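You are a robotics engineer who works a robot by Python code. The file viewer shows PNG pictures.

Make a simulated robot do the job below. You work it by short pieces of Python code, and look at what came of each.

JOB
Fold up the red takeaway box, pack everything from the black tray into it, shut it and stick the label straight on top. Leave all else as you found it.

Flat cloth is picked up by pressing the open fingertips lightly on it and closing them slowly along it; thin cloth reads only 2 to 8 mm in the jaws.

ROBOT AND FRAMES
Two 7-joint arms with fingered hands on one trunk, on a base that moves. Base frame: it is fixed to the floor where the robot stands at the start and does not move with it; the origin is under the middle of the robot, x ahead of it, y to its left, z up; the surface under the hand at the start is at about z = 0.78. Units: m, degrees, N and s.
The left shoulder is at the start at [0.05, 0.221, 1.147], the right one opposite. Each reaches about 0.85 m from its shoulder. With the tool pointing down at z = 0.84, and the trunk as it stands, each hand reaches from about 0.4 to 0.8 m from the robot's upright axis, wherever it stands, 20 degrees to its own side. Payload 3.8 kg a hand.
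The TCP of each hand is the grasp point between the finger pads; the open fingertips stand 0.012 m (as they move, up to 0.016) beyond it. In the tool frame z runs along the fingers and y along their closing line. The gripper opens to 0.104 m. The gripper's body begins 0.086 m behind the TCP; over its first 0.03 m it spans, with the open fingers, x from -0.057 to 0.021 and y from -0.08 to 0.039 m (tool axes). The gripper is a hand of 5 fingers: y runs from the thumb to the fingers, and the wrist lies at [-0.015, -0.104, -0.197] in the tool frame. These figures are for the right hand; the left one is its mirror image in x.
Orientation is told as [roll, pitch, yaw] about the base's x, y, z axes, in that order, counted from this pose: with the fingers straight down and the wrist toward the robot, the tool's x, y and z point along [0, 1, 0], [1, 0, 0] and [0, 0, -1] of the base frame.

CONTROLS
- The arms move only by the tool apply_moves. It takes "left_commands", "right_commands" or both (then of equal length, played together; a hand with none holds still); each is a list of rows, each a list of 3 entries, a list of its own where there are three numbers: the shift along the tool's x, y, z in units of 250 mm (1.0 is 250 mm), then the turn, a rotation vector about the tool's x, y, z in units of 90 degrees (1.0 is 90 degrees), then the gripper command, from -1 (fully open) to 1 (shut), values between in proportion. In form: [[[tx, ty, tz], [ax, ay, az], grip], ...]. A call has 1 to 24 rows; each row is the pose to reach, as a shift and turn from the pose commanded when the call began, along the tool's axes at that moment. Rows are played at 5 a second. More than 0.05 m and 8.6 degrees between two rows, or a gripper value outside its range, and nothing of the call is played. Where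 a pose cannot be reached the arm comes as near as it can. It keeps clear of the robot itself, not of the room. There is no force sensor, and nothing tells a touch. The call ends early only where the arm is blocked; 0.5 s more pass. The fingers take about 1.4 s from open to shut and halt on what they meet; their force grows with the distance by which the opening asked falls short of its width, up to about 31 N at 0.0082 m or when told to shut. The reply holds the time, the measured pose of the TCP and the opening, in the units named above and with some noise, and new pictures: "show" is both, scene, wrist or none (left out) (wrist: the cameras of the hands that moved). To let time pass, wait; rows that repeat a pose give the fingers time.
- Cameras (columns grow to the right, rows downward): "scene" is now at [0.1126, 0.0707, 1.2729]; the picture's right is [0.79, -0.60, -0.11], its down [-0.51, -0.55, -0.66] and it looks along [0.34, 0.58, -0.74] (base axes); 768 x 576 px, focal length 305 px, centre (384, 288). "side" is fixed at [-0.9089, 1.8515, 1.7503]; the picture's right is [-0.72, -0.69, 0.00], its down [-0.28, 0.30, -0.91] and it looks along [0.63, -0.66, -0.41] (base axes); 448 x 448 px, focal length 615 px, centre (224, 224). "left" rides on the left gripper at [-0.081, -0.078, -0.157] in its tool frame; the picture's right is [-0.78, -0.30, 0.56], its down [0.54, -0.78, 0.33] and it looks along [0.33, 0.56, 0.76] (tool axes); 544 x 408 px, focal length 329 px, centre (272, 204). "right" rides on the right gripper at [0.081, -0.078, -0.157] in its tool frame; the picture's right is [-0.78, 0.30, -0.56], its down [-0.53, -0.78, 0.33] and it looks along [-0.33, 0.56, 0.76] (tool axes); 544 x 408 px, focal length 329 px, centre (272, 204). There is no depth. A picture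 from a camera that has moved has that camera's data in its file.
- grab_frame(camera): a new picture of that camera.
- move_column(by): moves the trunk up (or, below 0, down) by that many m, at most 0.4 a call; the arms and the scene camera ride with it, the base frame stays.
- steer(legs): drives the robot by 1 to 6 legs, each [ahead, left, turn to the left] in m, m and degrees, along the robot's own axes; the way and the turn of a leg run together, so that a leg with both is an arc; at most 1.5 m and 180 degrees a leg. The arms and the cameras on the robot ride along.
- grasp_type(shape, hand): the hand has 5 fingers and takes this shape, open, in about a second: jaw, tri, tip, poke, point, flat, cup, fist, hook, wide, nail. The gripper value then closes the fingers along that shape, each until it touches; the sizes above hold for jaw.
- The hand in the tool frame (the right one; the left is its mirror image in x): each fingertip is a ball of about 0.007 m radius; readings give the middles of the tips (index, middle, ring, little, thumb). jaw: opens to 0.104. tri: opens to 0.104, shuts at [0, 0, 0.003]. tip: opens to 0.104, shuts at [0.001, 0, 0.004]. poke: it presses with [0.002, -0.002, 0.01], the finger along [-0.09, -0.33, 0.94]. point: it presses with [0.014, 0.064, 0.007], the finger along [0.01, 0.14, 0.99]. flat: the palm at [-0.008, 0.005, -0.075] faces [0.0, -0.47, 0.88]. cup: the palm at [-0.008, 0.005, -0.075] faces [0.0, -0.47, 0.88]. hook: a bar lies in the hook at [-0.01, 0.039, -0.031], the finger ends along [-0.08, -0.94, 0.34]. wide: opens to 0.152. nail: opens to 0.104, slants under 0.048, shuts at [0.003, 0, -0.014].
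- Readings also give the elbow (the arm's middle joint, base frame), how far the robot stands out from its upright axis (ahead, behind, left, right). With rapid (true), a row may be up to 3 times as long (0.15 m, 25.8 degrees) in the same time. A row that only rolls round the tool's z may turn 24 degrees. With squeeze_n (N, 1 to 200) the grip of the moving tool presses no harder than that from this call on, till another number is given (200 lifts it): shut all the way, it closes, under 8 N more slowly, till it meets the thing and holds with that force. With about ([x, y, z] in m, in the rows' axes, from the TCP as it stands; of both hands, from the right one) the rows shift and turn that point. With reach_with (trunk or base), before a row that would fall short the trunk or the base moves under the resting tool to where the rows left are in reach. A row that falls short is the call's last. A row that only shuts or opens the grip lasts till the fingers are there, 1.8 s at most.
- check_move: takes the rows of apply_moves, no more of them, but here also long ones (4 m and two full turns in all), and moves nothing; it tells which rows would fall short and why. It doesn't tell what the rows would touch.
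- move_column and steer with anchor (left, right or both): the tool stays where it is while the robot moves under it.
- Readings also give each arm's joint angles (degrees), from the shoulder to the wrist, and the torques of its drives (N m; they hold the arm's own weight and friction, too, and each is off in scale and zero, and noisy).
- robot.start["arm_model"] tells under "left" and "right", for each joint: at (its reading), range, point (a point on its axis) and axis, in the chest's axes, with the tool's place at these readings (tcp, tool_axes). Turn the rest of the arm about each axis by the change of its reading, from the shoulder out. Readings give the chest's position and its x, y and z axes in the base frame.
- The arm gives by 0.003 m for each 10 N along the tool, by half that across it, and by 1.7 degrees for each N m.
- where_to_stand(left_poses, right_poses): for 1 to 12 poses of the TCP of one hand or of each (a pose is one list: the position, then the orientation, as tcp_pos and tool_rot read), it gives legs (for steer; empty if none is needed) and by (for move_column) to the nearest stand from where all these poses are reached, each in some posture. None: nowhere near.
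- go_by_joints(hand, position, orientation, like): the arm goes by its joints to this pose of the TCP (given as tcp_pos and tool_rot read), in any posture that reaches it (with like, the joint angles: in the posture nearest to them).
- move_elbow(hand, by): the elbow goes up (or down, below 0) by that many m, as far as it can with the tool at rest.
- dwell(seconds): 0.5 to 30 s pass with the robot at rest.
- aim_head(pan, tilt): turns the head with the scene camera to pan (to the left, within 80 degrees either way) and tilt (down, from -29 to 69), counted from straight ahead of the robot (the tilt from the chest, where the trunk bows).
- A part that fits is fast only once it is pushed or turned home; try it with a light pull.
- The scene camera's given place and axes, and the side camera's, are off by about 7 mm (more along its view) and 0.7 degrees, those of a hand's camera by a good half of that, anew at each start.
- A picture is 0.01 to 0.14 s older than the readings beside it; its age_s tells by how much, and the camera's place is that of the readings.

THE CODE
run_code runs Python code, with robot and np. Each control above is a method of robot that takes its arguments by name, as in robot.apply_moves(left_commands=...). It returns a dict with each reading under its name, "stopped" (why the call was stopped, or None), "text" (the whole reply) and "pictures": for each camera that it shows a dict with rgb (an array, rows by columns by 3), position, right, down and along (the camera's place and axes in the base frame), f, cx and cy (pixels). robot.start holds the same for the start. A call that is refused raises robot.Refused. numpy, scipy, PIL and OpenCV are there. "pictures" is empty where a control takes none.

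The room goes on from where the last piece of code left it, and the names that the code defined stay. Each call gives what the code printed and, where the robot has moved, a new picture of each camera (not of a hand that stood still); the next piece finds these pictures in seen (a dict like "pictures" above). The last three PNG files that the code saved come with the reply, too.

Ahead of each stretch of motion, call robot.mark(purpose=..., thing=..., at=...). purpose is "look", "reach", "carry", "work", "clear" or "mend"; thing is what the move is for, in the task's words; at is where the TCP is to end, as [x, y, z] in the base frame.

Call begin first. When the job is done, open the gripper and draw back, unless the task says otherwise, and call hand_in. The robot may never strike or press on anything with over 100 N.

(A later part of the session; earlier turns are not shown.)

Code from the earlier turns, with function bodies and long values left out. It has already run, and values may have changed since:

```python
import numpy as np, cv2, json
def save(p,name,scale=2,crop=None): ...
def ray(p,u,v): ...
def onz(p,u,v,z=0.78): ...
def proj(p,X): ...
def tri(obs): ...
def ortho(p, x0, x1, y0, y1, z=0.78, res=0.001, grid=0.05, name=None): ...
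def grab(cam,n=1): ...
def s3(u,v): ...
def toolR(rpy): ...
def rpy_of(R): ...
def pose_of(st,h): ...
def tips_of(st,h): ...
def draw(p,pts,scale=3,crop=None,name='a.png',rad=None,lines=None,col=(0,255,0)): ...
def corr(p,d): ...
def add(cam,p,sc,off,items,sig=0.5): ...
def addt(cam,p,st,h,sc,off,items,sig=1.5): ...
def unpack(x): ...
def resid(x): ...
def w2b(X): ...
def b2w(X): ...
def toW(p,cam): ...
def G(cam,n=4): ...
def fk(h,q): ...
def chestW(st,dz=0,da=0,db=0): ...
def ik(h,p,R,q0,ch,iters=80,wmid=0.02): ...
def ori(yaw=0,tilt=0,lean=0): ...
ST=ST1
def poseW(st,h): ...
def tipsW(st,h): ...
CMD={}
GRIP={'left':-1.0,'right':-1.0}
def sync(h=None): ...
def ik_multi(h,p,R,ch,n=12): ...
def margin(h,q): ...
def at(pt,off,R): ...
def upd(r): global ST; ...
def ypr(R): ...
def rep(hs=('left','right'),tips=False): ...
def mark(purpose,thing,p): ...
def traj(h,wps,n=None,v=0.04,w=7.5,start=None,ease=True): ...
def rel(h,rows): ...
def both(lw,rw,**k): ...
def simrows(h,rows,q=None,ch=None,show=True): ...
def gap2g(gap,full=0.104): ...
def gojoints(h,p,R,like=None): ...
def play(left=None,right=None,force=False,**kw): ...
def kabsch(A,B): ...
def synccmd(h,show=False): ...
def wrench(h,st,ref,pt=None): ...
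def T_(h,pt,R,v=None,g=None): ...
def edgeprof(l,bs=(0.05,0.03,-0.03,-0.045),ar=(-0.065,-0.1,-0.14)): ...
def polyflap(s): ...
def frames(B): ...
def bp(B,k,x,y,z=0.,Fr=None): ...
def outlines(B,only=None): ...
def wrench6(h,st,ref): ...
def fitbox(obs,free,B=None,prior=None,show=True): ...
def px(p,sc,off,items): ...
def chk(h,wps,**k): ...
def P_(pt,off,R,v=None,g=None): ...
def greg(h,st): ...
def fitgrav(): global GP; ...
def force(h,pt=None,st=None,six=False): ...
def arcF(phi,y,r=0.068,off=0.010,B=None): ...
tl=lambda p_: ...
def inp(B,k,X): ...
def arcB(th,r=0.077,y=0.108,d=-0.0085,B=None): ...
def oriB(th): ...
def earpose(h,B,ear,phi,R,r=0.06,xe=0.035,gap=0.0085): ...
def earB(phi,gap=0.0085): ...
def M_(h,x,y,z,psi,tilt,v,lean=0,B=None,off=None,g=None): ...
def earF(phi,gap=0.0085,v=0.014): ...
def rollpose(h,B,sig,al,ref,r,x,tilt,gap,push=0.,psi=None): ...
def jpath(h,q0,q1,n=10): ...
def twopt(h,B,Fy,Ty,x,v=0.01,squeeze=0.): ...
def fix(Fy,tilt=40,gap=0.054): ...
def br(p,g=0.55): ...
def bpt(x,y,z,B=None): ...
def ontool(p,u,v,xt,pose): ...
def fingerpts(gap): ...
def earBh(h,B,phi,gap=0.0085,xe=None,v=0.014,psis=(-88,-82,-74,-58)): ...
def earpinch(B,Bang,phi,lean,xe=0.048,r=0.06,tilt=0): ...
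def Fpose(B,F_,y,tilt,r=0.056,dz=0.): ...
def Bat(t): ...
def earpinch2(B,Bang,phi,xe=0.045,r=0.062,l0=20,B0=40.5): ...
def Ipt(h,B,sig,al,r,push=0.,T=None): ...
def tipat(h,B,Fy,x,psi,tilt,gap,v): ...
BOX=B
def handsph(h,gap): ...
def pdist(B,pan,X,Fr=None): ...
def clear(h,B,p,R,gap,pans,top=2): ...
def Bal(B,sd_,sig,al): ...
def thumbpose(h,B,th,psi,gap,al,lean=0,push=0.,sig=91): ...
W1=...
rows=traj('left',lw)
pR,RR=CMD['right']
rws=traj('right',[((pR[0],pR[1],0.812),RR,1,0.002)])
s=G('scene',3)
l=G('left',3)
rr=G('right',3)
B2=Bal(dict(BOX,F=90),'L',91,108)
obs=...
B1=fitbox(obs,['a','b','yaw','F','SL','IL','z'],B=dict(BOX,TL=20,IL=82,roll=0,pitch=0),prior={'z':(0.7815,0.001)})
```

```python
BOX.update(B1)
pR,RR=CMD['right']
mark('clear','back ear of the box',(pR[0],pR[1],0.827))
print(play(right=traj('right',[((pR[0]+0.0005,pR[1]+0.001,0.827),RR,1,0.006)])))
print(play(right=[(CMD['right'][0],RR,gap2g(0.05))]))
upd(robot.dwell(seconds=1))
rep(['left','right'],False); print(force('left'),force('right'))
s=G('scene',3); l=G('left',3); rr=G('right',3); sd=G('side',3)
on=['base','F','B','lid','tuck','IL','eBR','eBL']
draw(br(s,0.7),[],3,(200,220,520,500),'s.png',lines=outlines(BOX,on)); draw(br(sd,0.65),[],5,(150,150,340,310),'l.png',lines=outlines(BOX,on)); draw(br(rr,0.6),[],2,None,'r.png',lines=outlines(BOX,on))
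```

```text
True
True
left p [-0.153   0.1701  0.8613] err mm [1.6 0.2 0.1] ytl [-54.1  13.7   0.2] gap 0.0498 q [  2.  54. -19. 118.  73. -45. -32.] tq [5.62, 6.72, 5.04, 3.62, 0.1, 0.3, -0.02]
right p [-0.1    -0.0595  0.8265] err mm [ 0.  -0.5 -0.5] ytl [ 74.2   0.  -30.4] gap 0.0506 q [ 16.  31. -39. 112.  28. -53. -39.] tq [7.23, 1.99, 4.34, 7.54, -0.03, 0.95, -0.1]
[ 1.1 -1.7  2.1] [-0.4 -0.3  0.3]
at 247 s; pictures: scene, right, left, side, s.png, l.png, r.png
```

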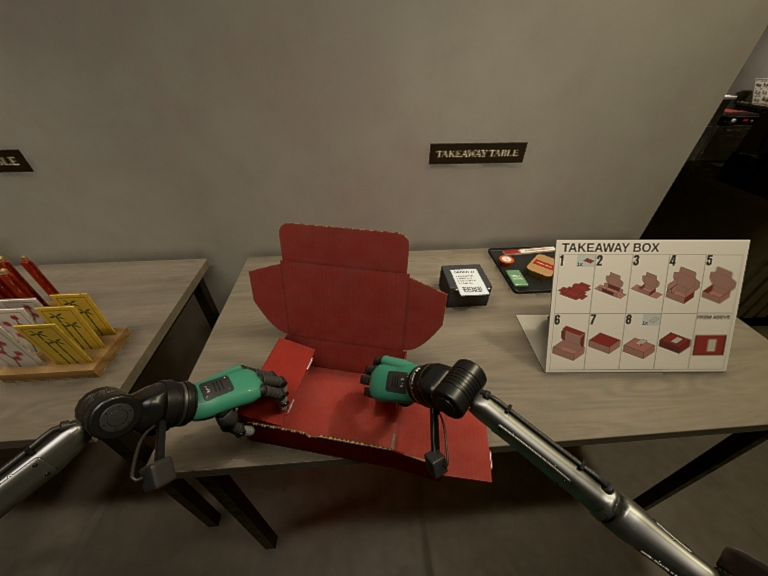

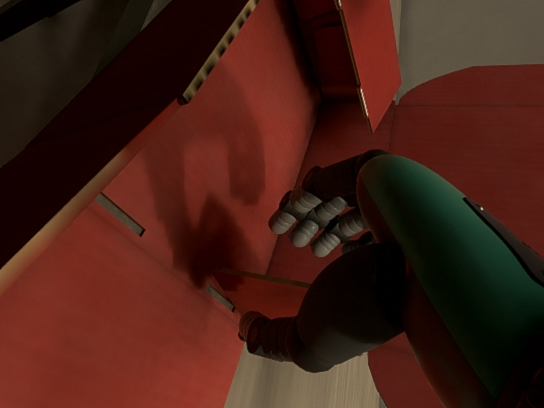

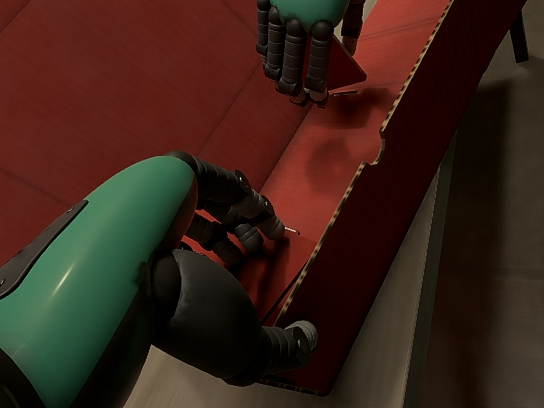

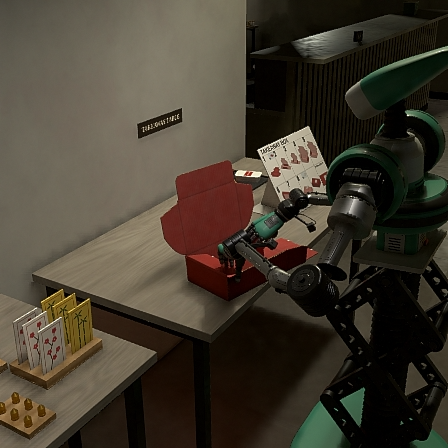

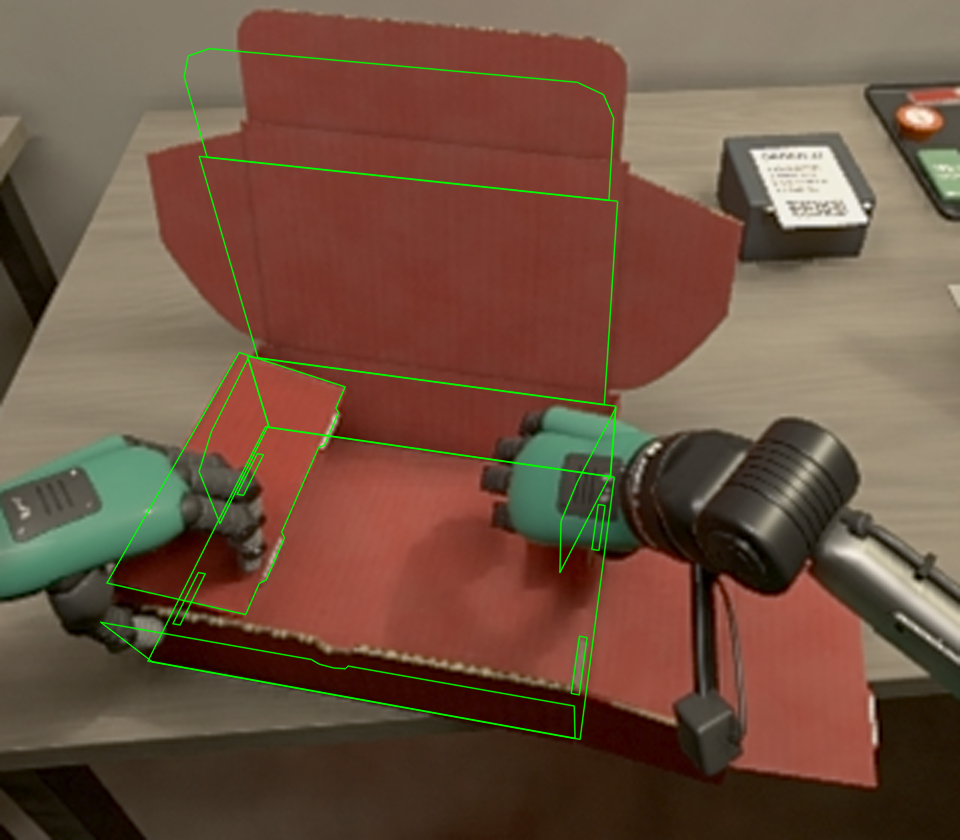

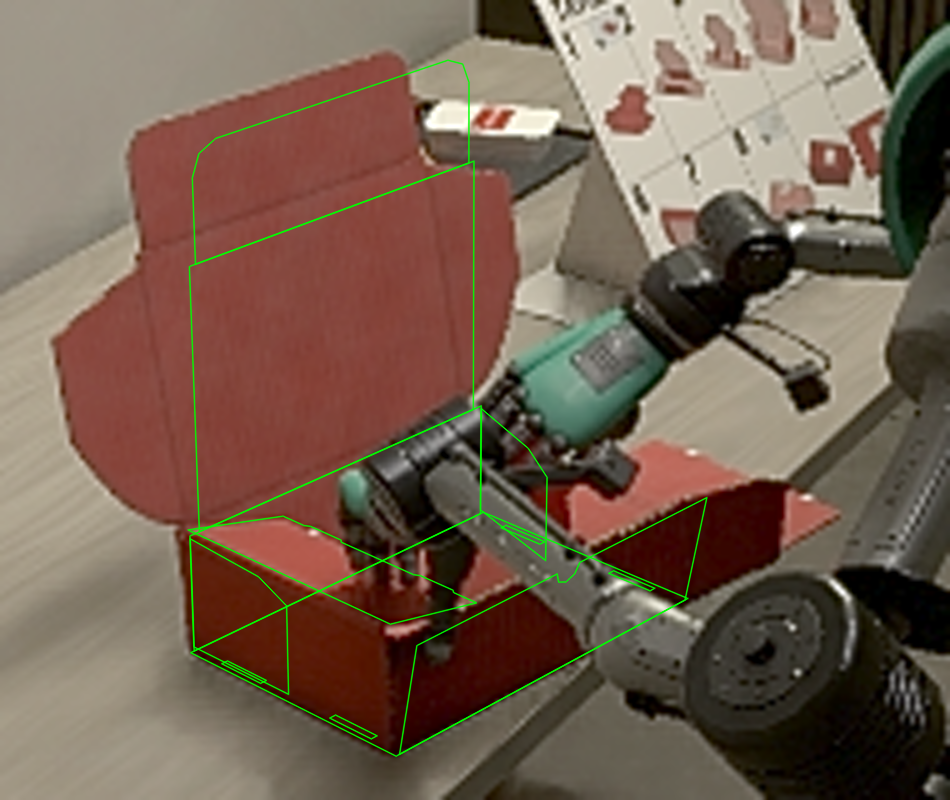

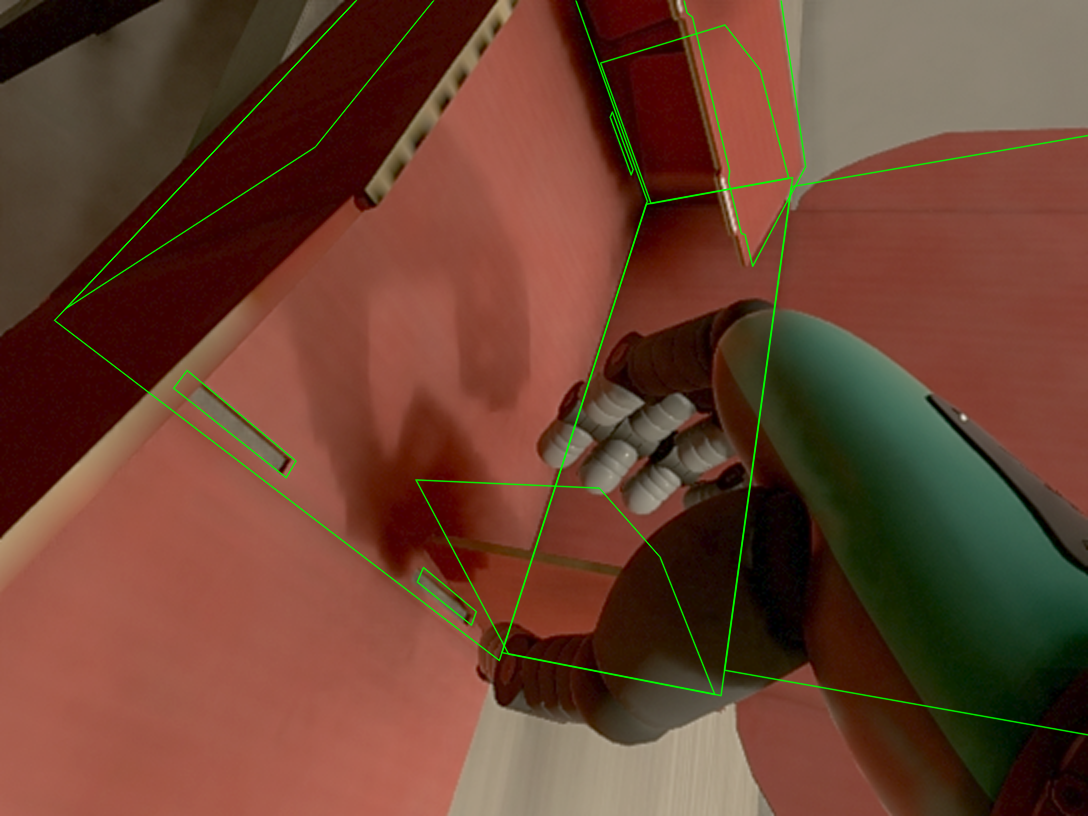

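```python
rep(['left'],True); print(GRIP, gap2g(0.066), gap2g(0.05))
print('tips box',np.array([inp(BOX,'base',t) for t in tipsW(ST,'left')]).round(4))
print(ST['text'][:2500])
save(br(l,0.6),'l.png',2); save(br(rr,0.45),'r.png',5,(260,0,440,150))
```

```text
left p [-0.153   0.1701  0.8613] err mm [1.6 0.2 0.1] ytl [-54.1  13.7   0.2] gap 0.0498 q [  2.  54. -19. 118.  73. -45. -32.] tq [5.62, 6.72, 5.04, 3.62, 0.1, 0.3, -0.02]
   tips tool [[-0.006, 0.0303, 0.0035], [0.0106, 0.0313, 0.0031], [0.028, 0.0299, 0.0014], [0.0426, 0.0277, -0.0121], [0.0005, -0.034, 0.0033]] 
   tips W [[-0.1401, 0.1421, 0.8651], [-0.1262, 0.1511, 0.8657], [-0.1131, 0.1627, 0.8671], [-0.1044, 0.1756, 0.8798], [-0.1715, 0.1965, 0.85]]
{'left': -0.2692307692307694, 'right': 0.038461538461538325} -0.2692307692307694 0.038461538461538325
tips box [[-0.0588  0.0666  0.083 ]
 [-0.0474  0.0787  0.0837]
 [-0.0375  0.0932  0.0851]
 [-0.0322  0.1077  0.0977]
 [-0.1023  0.112   0.068 ]]
time: 246.9
left_tcp_pos: [0.2081, 0.6447, 0.8613]
left_tool_rot: [0.2, -13.7, -41.2]
left_finger_gap: 0.0498
left_shape: jaw
left_fingertips: [[-0.006, 0.0303, 0.0035], [0.0106, 0.0313, 0.0031], [0.028, 0.0299, 0.0014], [0.0426, 0.0277, -0.0121], [0.0005, -0.034, 0.0033]]
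left_joint angles: [2.3, 54.4, -18.6, 117.6, 73.4, -44.8, -31.7]
left_joint torques: [5.62, 6.72, 5.04, 3.62, 0.1, 0.3, -0.02]
left_elbow: [-0.2124, 0.8389, 1.0443]
right_tcp_pos: [0.3111, 0.4327, 0.8265]
right_tool_rot: [-30.4, 0.0, 87.1]
right_finger_gap: 0.0506
right_shape: jaw
right_fingertips: [[0.0063, 0.0328, 0.0045], [-0.0122, 0.0319, 0.0043], [-0.0276, 0.0319, 0.0004], [-0.0422, 0.0349, -0.0121], [0.0004, -0.0325, 0.0029]]
right_joint angles: [16.2, 31.4, -38.7, 111.9, 28.5, -53.3, -38.8]
right_joint torques: [7.23, 1.99, 4.34, 7.54, -0.03, 0.95, -0.1]
right_elbow: [0.0285, 0.0641, 0.9728]
trunk travel left (down, up): [-0.296, 0.16]
robot x, y, heading: [-0.1623, 0.388, 13.5]
stands out: [0.514, 0.376, 0.533, 0.433]
chest position: [-0.1666, 0.3847, 1.2247]
chest axes: [[0.9705, 0.2308, -0.0693], [-0.2313, 0.9729, 0.0002], [0.0675, 0.0158, 0.9976]]
head pan, tilt: [-4.9, 35.1]
at 247 s; pictures: l.png, r.png
```

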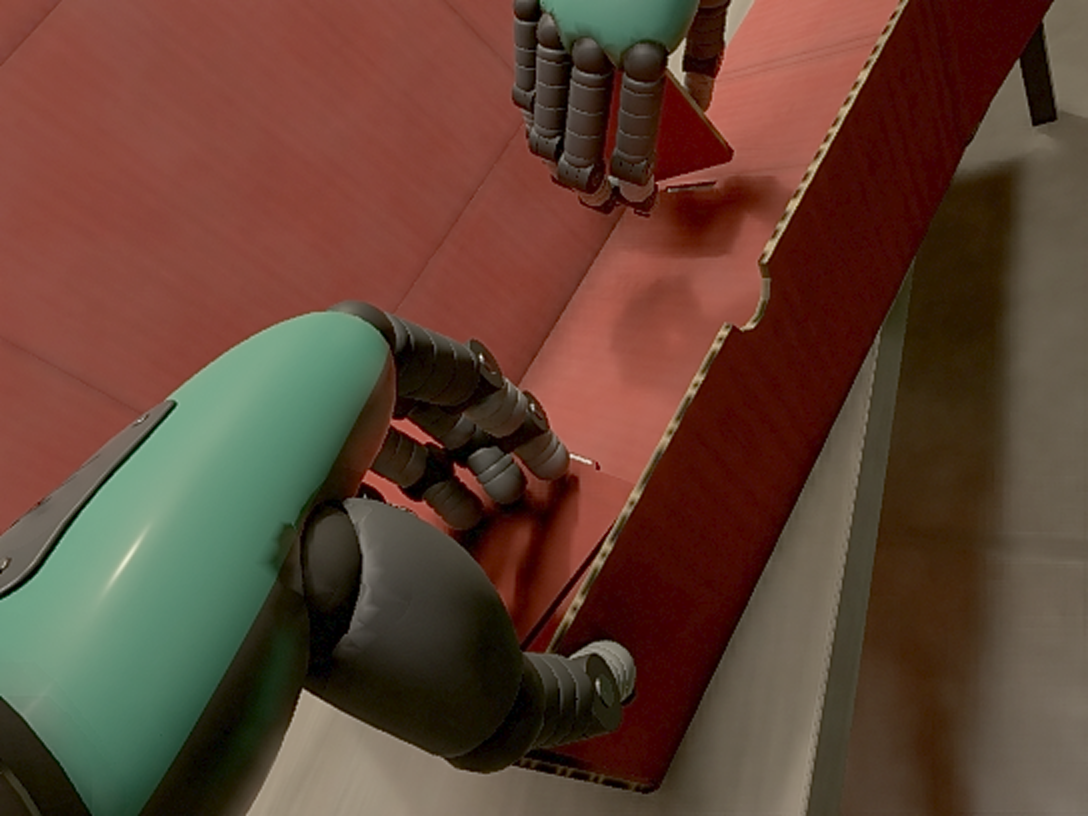

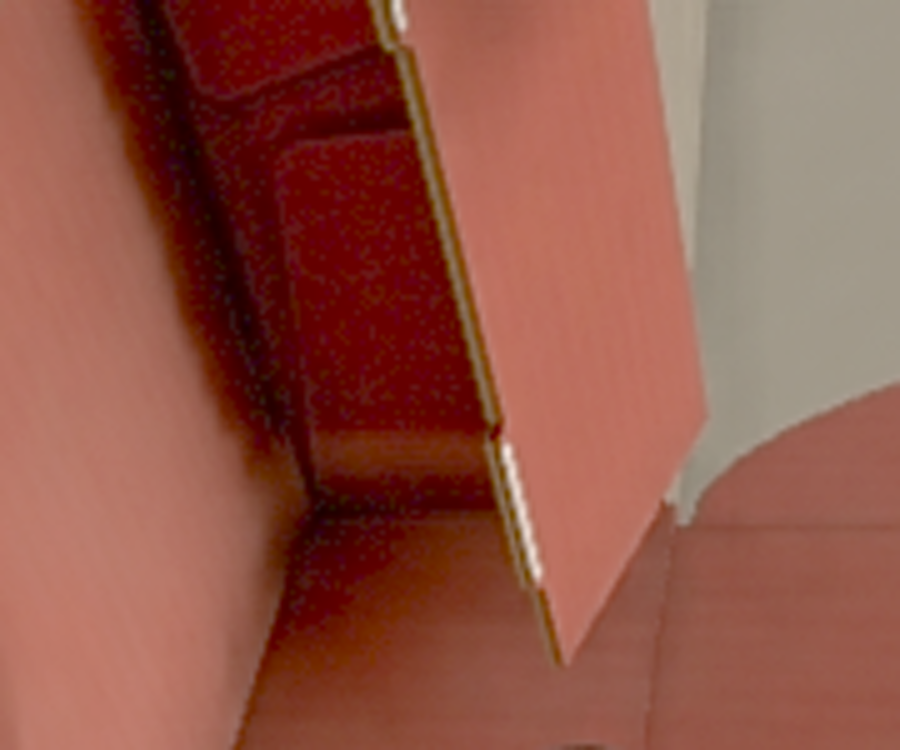

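```python
obs=px(rr,2,(0,0),[('base',-0.031,-0.1314,290,466),('base',0.031,-0.1314,421,575),('base',0.067,-0.1314,472,617),('IL',0.0853,0.0807,746,266)])
obs+=px(l,2,(0,0),[('F',-0.082,-0.0105,765,261),('F',-0.082,0.0105,729,325),('eBR',0.003,-0.087,733,154),('eBR',0.0656,-0.087,672,73),('base',-0.092,0.136,655,790)])
obs+=px(s,3,(200,220),[('IL',0.0853,0.0807,343,387),('lid',0.181,0.125,243,122),('lid',0.181,-0.125,627,161),('fL',0.1465,0.073,148,155),('fR',0.1465,-0.073,741,224),('F',-0.082,-0.135,577,686)])
B1=fitbox(obs,['a','b','yaw','F','B','lid','IL','eBR','z'],B=dict(BOX),prior={'z':(0.7815,0.001),'lid':(0,2)})
on=['base','F','B','lid','tuck','IL','eBR','eBL','eFL']
draw(br(l,0.65),[],2,None,'l.png',lines=outlines(B1,on)); draw(br(rr,0.6),[],2,None,'r.png',lines=outlines(B1,on))
print('right tips box',np.array([inp(B1,'base',t) for t in tipsW(ST,'right')]).round(4)); print('in ear',np.array([inp(B1,'eBR',t) for t in tipsW(ST,'right')]).round(4))
print('left tips box',np.array([inp(B1,'base',t) for t in tipsW(ST,'left')]).round(4))
```

```text
{'a': -0.0992, 'b': 0.0634, 'yaw': -14.2271, 'F': 85.7019, 'B': 82.1908, 'lid': -4.14, 'IL': 87.1138, 'eBR': 91.4814, 'z': 0.7821} res 3.9 [-0.3  0.1 -1.  -0.7  0.3  0.5  0.1  0.5 -1.4  2.1  0.9 -0.7  2.8  3.9 -2.6 -3.8  0.4 -2.3  0.8  0.8 -0.9 -1.2 -1.1 -0.8 -2.5  0.2 -0.4 -0.7 -0.6  1.1  0.6 -2.1]
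right tips box [[ 0.0272 -0.0865  0.0373]
 [ 0.043  -0.0878  0.0469]
 [ 0.0544 -0.0881  0.058 ]
 [ 0.0607 -0.0853  0.0762]
 [ 0.0297 -0.1519  0.0417]]
in ear [[ 0.0282 -0.0705  0.0467]
 [ 0.0398 -0.0561  0.0457]
 [ 0.0524 -0.0464  0.0457]
 [ 0.0712 -0.0426  0.0486]
 [ 0.0328 -0.0669 -0.0186]]
left tips box [[-0.059   0.0662  0.083 ]
 [-0.0477  0.0784  0.0836]
 [-0.0379  0.0929  0.085 ]
 [-0.0326  0.1075  0.0977]
 [-0.1028  0.1113  0.0679]]
at 247 s; pictures: l.png, r.png
```

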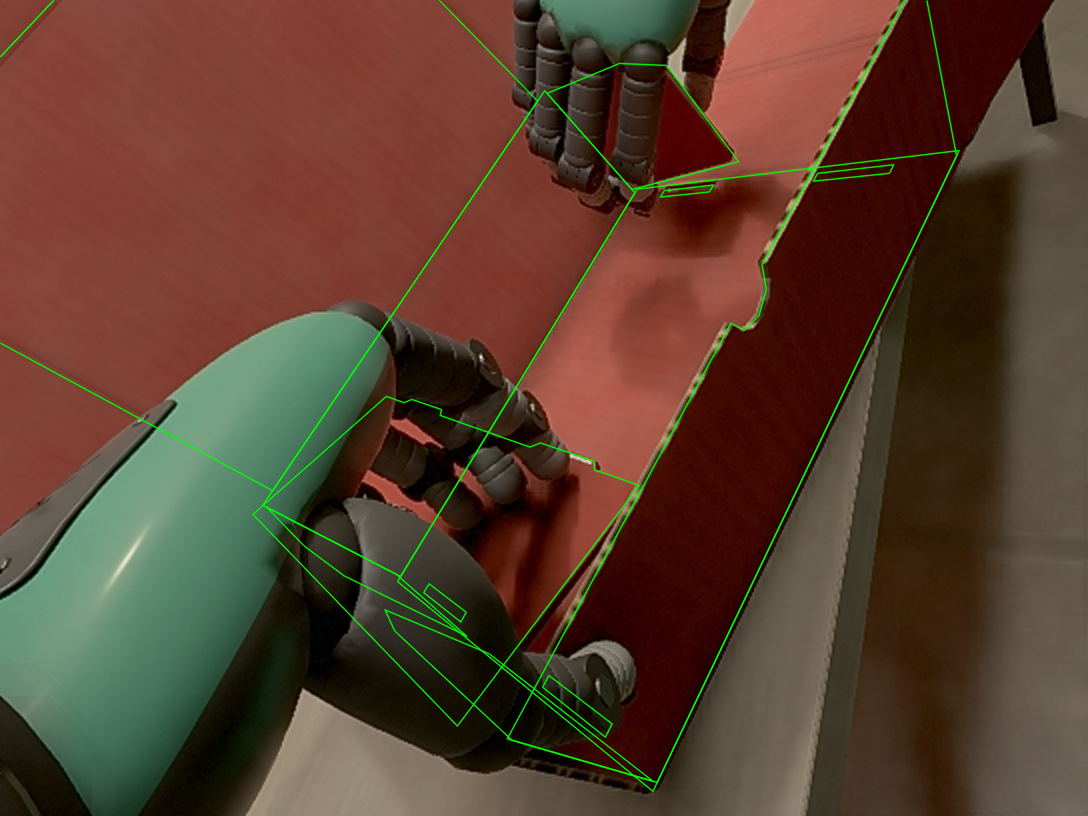

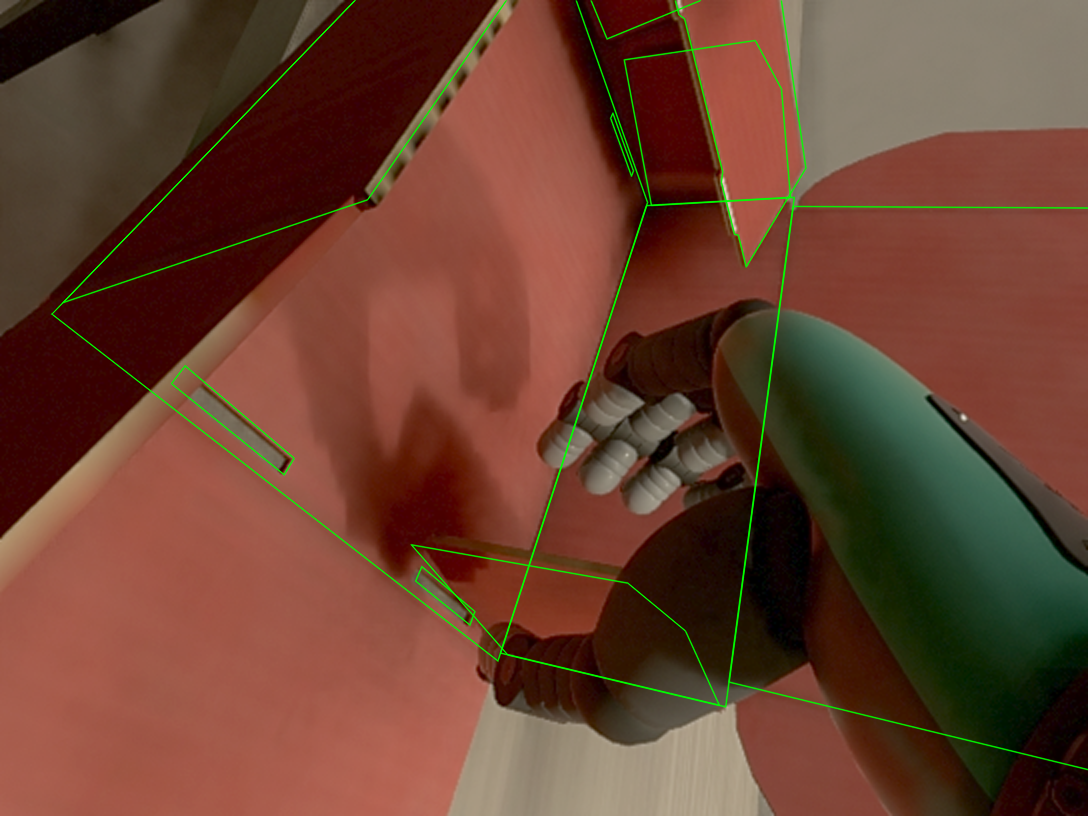

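```python
BOX.update(B1); BOX.update(B=79.5,lid=-0.5,z=0.7818)
Bp=dict(BOX)
pR,RR=CMD['right']
for psi in (0,5,-8):
    R=ori(Bp['yaw']+psi,8,0); p=bp(Bp,'base',-0.03,-0.122,0.115)
    wps=[(pR+[-0.015,-0.004,0.045],RR,gap2g(0.05),0.025),(pR+[-0.03,-0.004,0.068],ori(60,0,-24),gap2g(0.06)),(p,R,-1)]
    rows=traj('right',wps,w=8); o=simrows('right',rows)
    print(np.linalg.norm(o[-1][1][-1]-o[-1][1][1]), len(rows))
c=robot.check_move(right_commands=rel('right',rows)); print(c['text'][:300])
pl,Rl=poseW(ST,'left') ; print('left cam',pl+Rl@[-0.081,-0.078,-0.157],'right cam',p+R@[0.081,-0.078,-0.157],'wrist',p+R@[-0.015,-0.104,-0.197])
for r_ in rows[:8]:
    print(clear('right',Bp,r_[0],r_[1],(1-r_[2])/2*0.104,['eBR','B','lid','fR','F'],1))
```

```text
right 15 rows worst [0.    0.003] margin 17 q [  3.   2. -38. 124. -33. -91.  43.] elbow [-0.52 -0.21  0.93]
0.3833439227574869 15
right 14 rows worst [0.    0.003] margin 16 q [  3.   5. -37. 126. -28. -89.  40.] elbow [-0.52 -0.23  0.93]
0.3793125628170756 14
right 16 rows worst [0.    0.004] margin 17 q [  3.  -2. -38. 121. -41. -94.  47.] elbow [-0.52 -0.19  0.93]
0.3910541162510314 16
every row is in reach
right fingertips at the last pose, as now bent (base frame): [[0.284, 0.432, 0.897], [0.281, 0.414, 0.897], [0.278, 0.398, 0.901], [0.277, 0.383, 0.913], [0.22, 0.436, 0.889]]
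left cam [-0.2852  0.2138  0.9951] right cam [-0.2194  0.065   1.0414] wrist [-0.2847 -0.0121  1.0774]
{'eBR': [('t0', 10.9)], 'B': [('l0', 42.9)], 'lid': [('l0', 42.9)], 'fR': [('l0', 57.1)], 'F': [('p0', 67.8)]}
{'eBR': [('t0', 15.0)], 'B': [('r0', 56.8)], 'lid': [('l0', 53.9)], 'fR': [('l0', 63.9)], 'F': [('i4', 77.0)]}
{'eBR': [('t0', 23.6)], 'B': [('r0', 65.4)], 'lid': [('l0', 60.5)], 'fR': [('l0', 67.9)], 'F': [('i3', 86.2)]}
{'eBR': [('t0', 36.6)], 'B': [('r0', 71.6)], 'lid': [('l0', 63.8)], 'fR': [('l0', 69.1)], 'F': [('t2', 89.4)]}
{'eBR': [('m0', 39.6)], 'B': [('r0', 74.6)], 'lid': [('l0', 64.9)], 'fR': [('l0', 68.5)], 'F': [('t1', 85.3)]}
{'eBR': [('m0', 39.5)], 'B': [('r0', 73.9)], 'lid': [('l0', 64.2)], 'fR': [('l0', 66.5)], 'F': [('t1', 77.4)]}
{'eBR': [('m0', 39.0)], 'B': [('r0', 73.3)], 'lid': [('l0', 64.0)], 'fR': [('l0', 65.2)], 'F': [('t1', 69.3)]}
{'eBR': [('r0', 37.8)], 'B': [('r0', 73.0)], 'lid': [('l0', 64.4)], 'fR': [('l0', 64.7)], 'F': [('t1', 61.2)]}
at 247 s; pictures: scene, side
```

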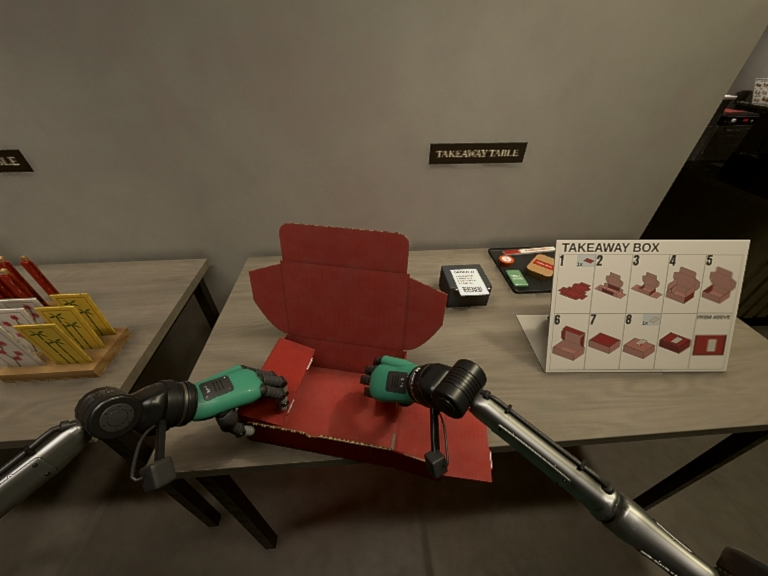

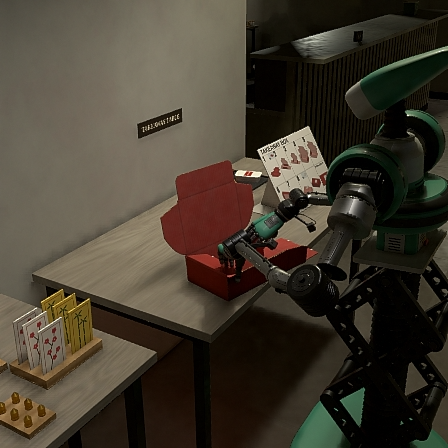

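```python
R=ori(Bp['yaw']+2,8,0); p=bp(Bp,'base',-0.032,-0.122,0.105)
wps=[(pR+[-0.015,-0.004,0.045],RR,gap2g(0.05),0.025),(pR+[-0.03,-0.004,0.068],ori(60,0,-24),gap2g(0.06)),(p,R,-1)]
mark('reach','front wall and back ear of the box',p)
print(play(right=traj('right',wps,w=8)))
upd(robot.grasp_type(shape='wide',hand='right'))
rep(['left','right'],True); print(force('left'),force('right'))
s=G('scene',3); l=G('left',3); rr=G('right',3); sd=G('side',3)
print('right tips box',np.array([inp(Bp,'base',t) for t in tipsW(ST,'right')]).round(4))
draw(br(s,0.7),[],3,(200,220,520,500),'s.png',lines=outlines(BOX,on)); draw(br(l,0.65),[],2,None,'l.png',lines=outlines(BOX,on)); draw(br(rr,0.6),tipsW(ST,'right'),2,None,'r.png',rad=0.007,lines=outlines(BOX,on))
```

```text
True
left p [-0.1539  0.1689  0.8604] err mm [ 0.7 -1.  -0.8] ytl [-54.   13.6   0. ] gap 0.0495 q [  2.  54. -19. 118.  73. -45. -32.] tq [5.9, 6.62, 5.08, 3.95, 0.16, 0.44, -0.05]
   tips tool [[-0.006, 0.0303, 0.0035], [0.0106, 0.0313, 0.0031], [0.0279, 0.0292, 0.0009], [0.0426, 0.0277, -0.0121], [0.0005, -0.034, 0.0033]] 
   tips W [[-0.141, 0.1409, 0.8641], [-0.127, 0.1499, 0.8647], [-0.1145, 0.1621, 0.8664], [-0.1053, 0.1744, 0.8787], [-0.1725, 0.1953, 0.8492]]
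right p [-0.1602 -0.0471  0.8877] err mm [-0.  -0.1  0.9] ytl [-12.3   8.    0. ] gap 0.1499 q [  9.  12. -43. 124. -25. -94.  52.] tq [5.14, -2.41, 1.47, 7.6, -0.69, 0.69, -0.13]
   tips tool [[0.0062, 0.0822, -0.0129], [-0.0112, 0.0813, -0.0114], [-0.0265, 0.0809, -0.0136], [-0.045, 0.0751, -0.0344], [0.0003, -0.0824, -0.0137]] 
   tips W [[-0.0811, -0.058, 0.9119], [-0.0855, -0.0748, 0.9103], [-0.0895, -0.0896, 0.9124], [-0.1019, -0.1059, 0.9322], [-0.2418, -0.029, 0.8898]]
[ 0.6 -1.1  1.9] [-0.4 -0.7 -0.3]
right tips box [[ 0.0474 -0.1132  0.1301]
 [ 0.0473 -0.1306  0.1285]
 [ 0.0471 -0.1459  0.1306]
 [ 0.0391 -0.1647  0.1504]
 [-0.1155 -0.1245  0.108 ]]
at 251 s; pictures: scene, right, side, s.png, l.png, r.png
```

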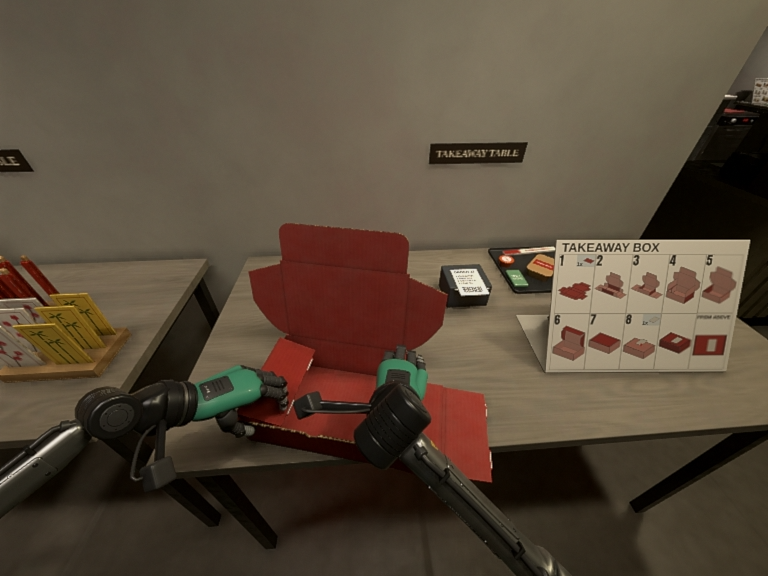

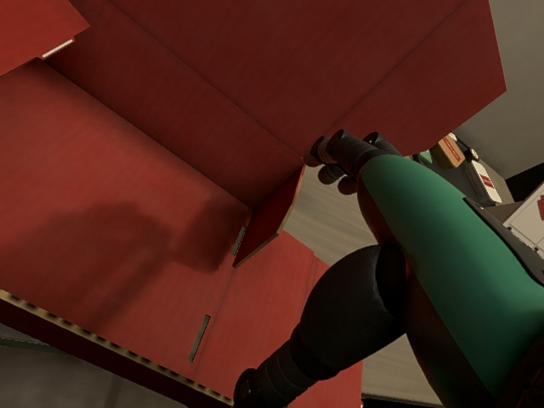

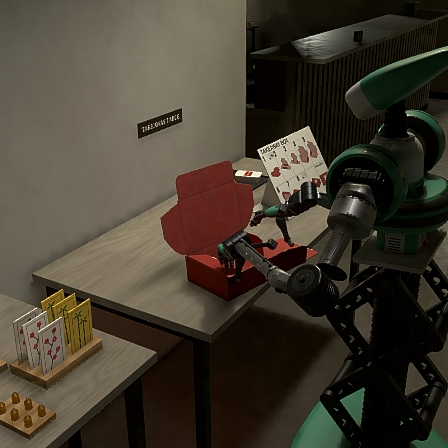

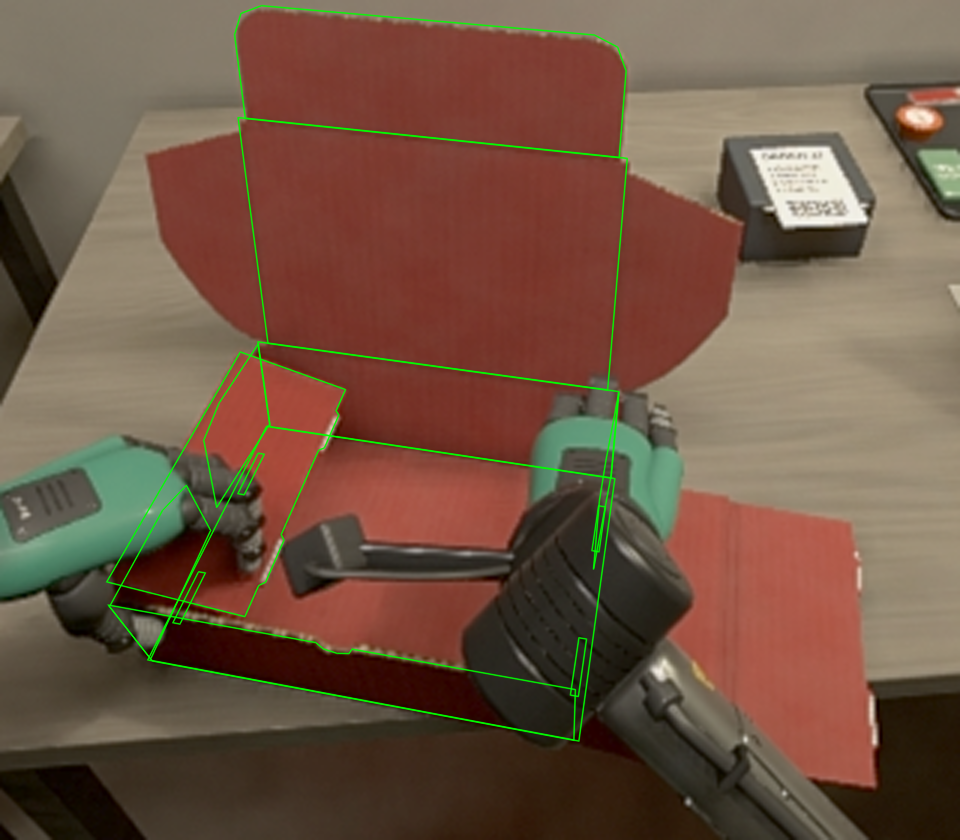

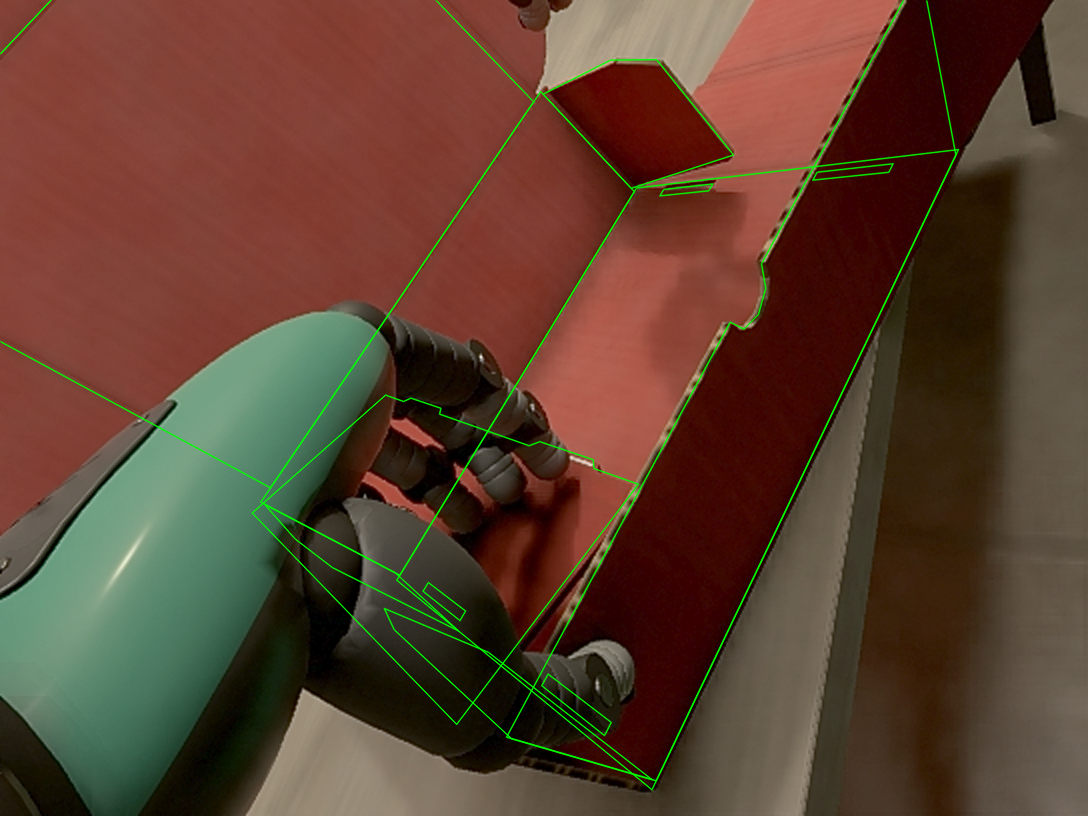

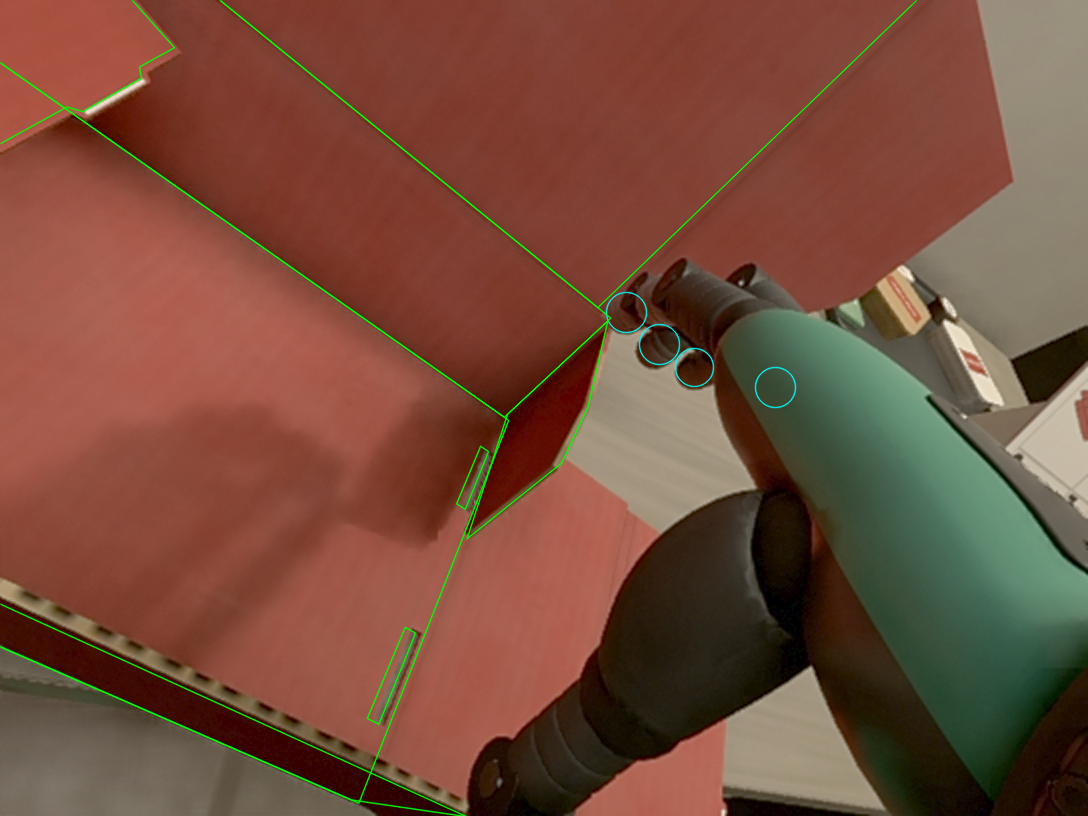

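```python
draw(br(rr,0.6),tipsW(ST,'right'),8,(250,130,370,250),'r.png',rad=0.007,lines=outlines(BOX,['eBR']))
for r_ in (0.04,0.045,0.05,0.055):
    xe=np.interp(r_,[0,0.0624],[0.081,0.0768]); print(r_,[inp(BOX,'base',bp(dict(BOX,B=b_),'eBR',xe,-r_)).round(4) for b_ in(79.5,90.5)])
```

```text
0.04 [array([ 0.067 , -0.134 ,  0.0843]), array([ 0.0513, -0.134 ,  0.078 ])]
0.045 [array([ 0.062 , -0.1338,  0.0849]), array([ 0.0463, -0.1338,  0.0776])]
0.05 [array([ 0.057 , -0.1337,  0.0854]), array([ 0.0413, -0.1337,  0.0772])]
0.055 [array([ 0.052 , -0.1336,  0.086 ]), array([ 0.0363, -0.1336,  0.0768])]
at 251 s; pictures: r.png
```

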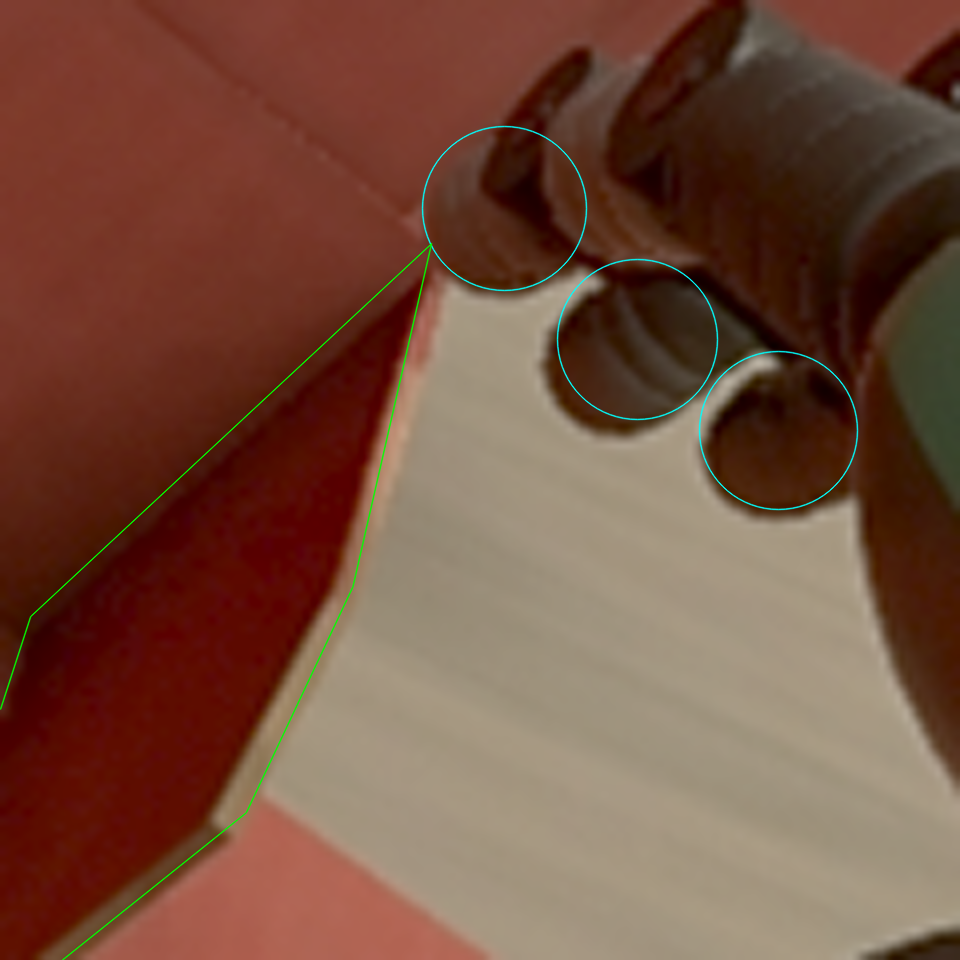

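```python
def wtip(gap): 
    y=gap/2+0.0065; return np.array([-0.0112,y,-0.072+np.sqrt(0.0818**2-(y-0.027)**2)])
def wpose(x,y,z,tilt,gap,v,psi=2):
    R=ori(Bp['yaw']+psi,tilt,0); return (bp(Bp,'base',x,y,z)-R@wtip(gap),R,max(-1,1-2*gap/0.152) if gap<0.149 else -1,v)
wps=[wpose(0.056,-0.134,0.100,1,0.15,0.015),wpose(0.056,-0.134,0.0915,1,0.15,0.004),wpose(0.049,-0.134,0.086,3.5,0.15,0.004),wpose(0.0405,-0.134,0.0785,8,0.15,0.004)]
mark('work','back wall of the box',wps[-1][0])
print(play(right=traj('right',wps)))
rep(['left','right'],False); print(force('left'),force('right'))
s=G('scene',3); l=G('left',3); rr=G('right',3)
print('right tips box',np.array([inp(Bp,'base',t) for t in tipsW(ST,'right')]).round(4), ST['right_fingertips'])
B2=dict(BOX,B=90)
draw(br(s,0.7),[],3,(200,220,520,500),'s.png',lines=outlines(B2,on)); draw(br(l,0.65),[],2,None,'l.png',lines=outlines(B2,on)); draw(br(rr,0.6),tipsW(ST,'right'),2,None,'r.png',rad=0.007,lines=outlines(B2,on))
```

```text
True
left p [-0.1545  0.1695  0.8612] err mm [ 0.2 -0.3 -0. ] ytl [-54.   13.6  -0.1] gap 0.0649 q [  2.  54. -19. 117.  73. -45. -32.] tq [6.89, 6.0, 5.3, 4.47, 0.38, 0.71, -0.07]
right p [-0.1692 -0.0479  0.8412] err mm [-1.3  0.9  3.1] ytl [-12.2   9.   -0.1] gap 0.152 q [  6.  16. -46. 120. -27. -86.  58.] tq [2.43, 0.55, 1.43, 5.09, -0.09, 0.19, -0.11]
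[ 0.1 -0.   0.8] [-2.3 -0.8  7.9]
right tips box [[ 0.039  -0.1159  0.0871]
 [ 0.0401 -0.1338  0.0861]
 [ 0.0404 -0.1496  0.0889]
 [ 0.031  -0.1666  0.1081]
 [-0.1256 -0.1282  0.062 ]] [[0.0063, 0.0831, -0.0149], [-0.0116, 0.0835, -0.0138], [-0.0274, 0.0836, -0.0166], [-0.0441, 0.0768, -0.0371], [-0.0002, -0.0837, -0.0159]]
at 254 s; pictures: scene, right, left, side, s.png, l.png, r.png
```

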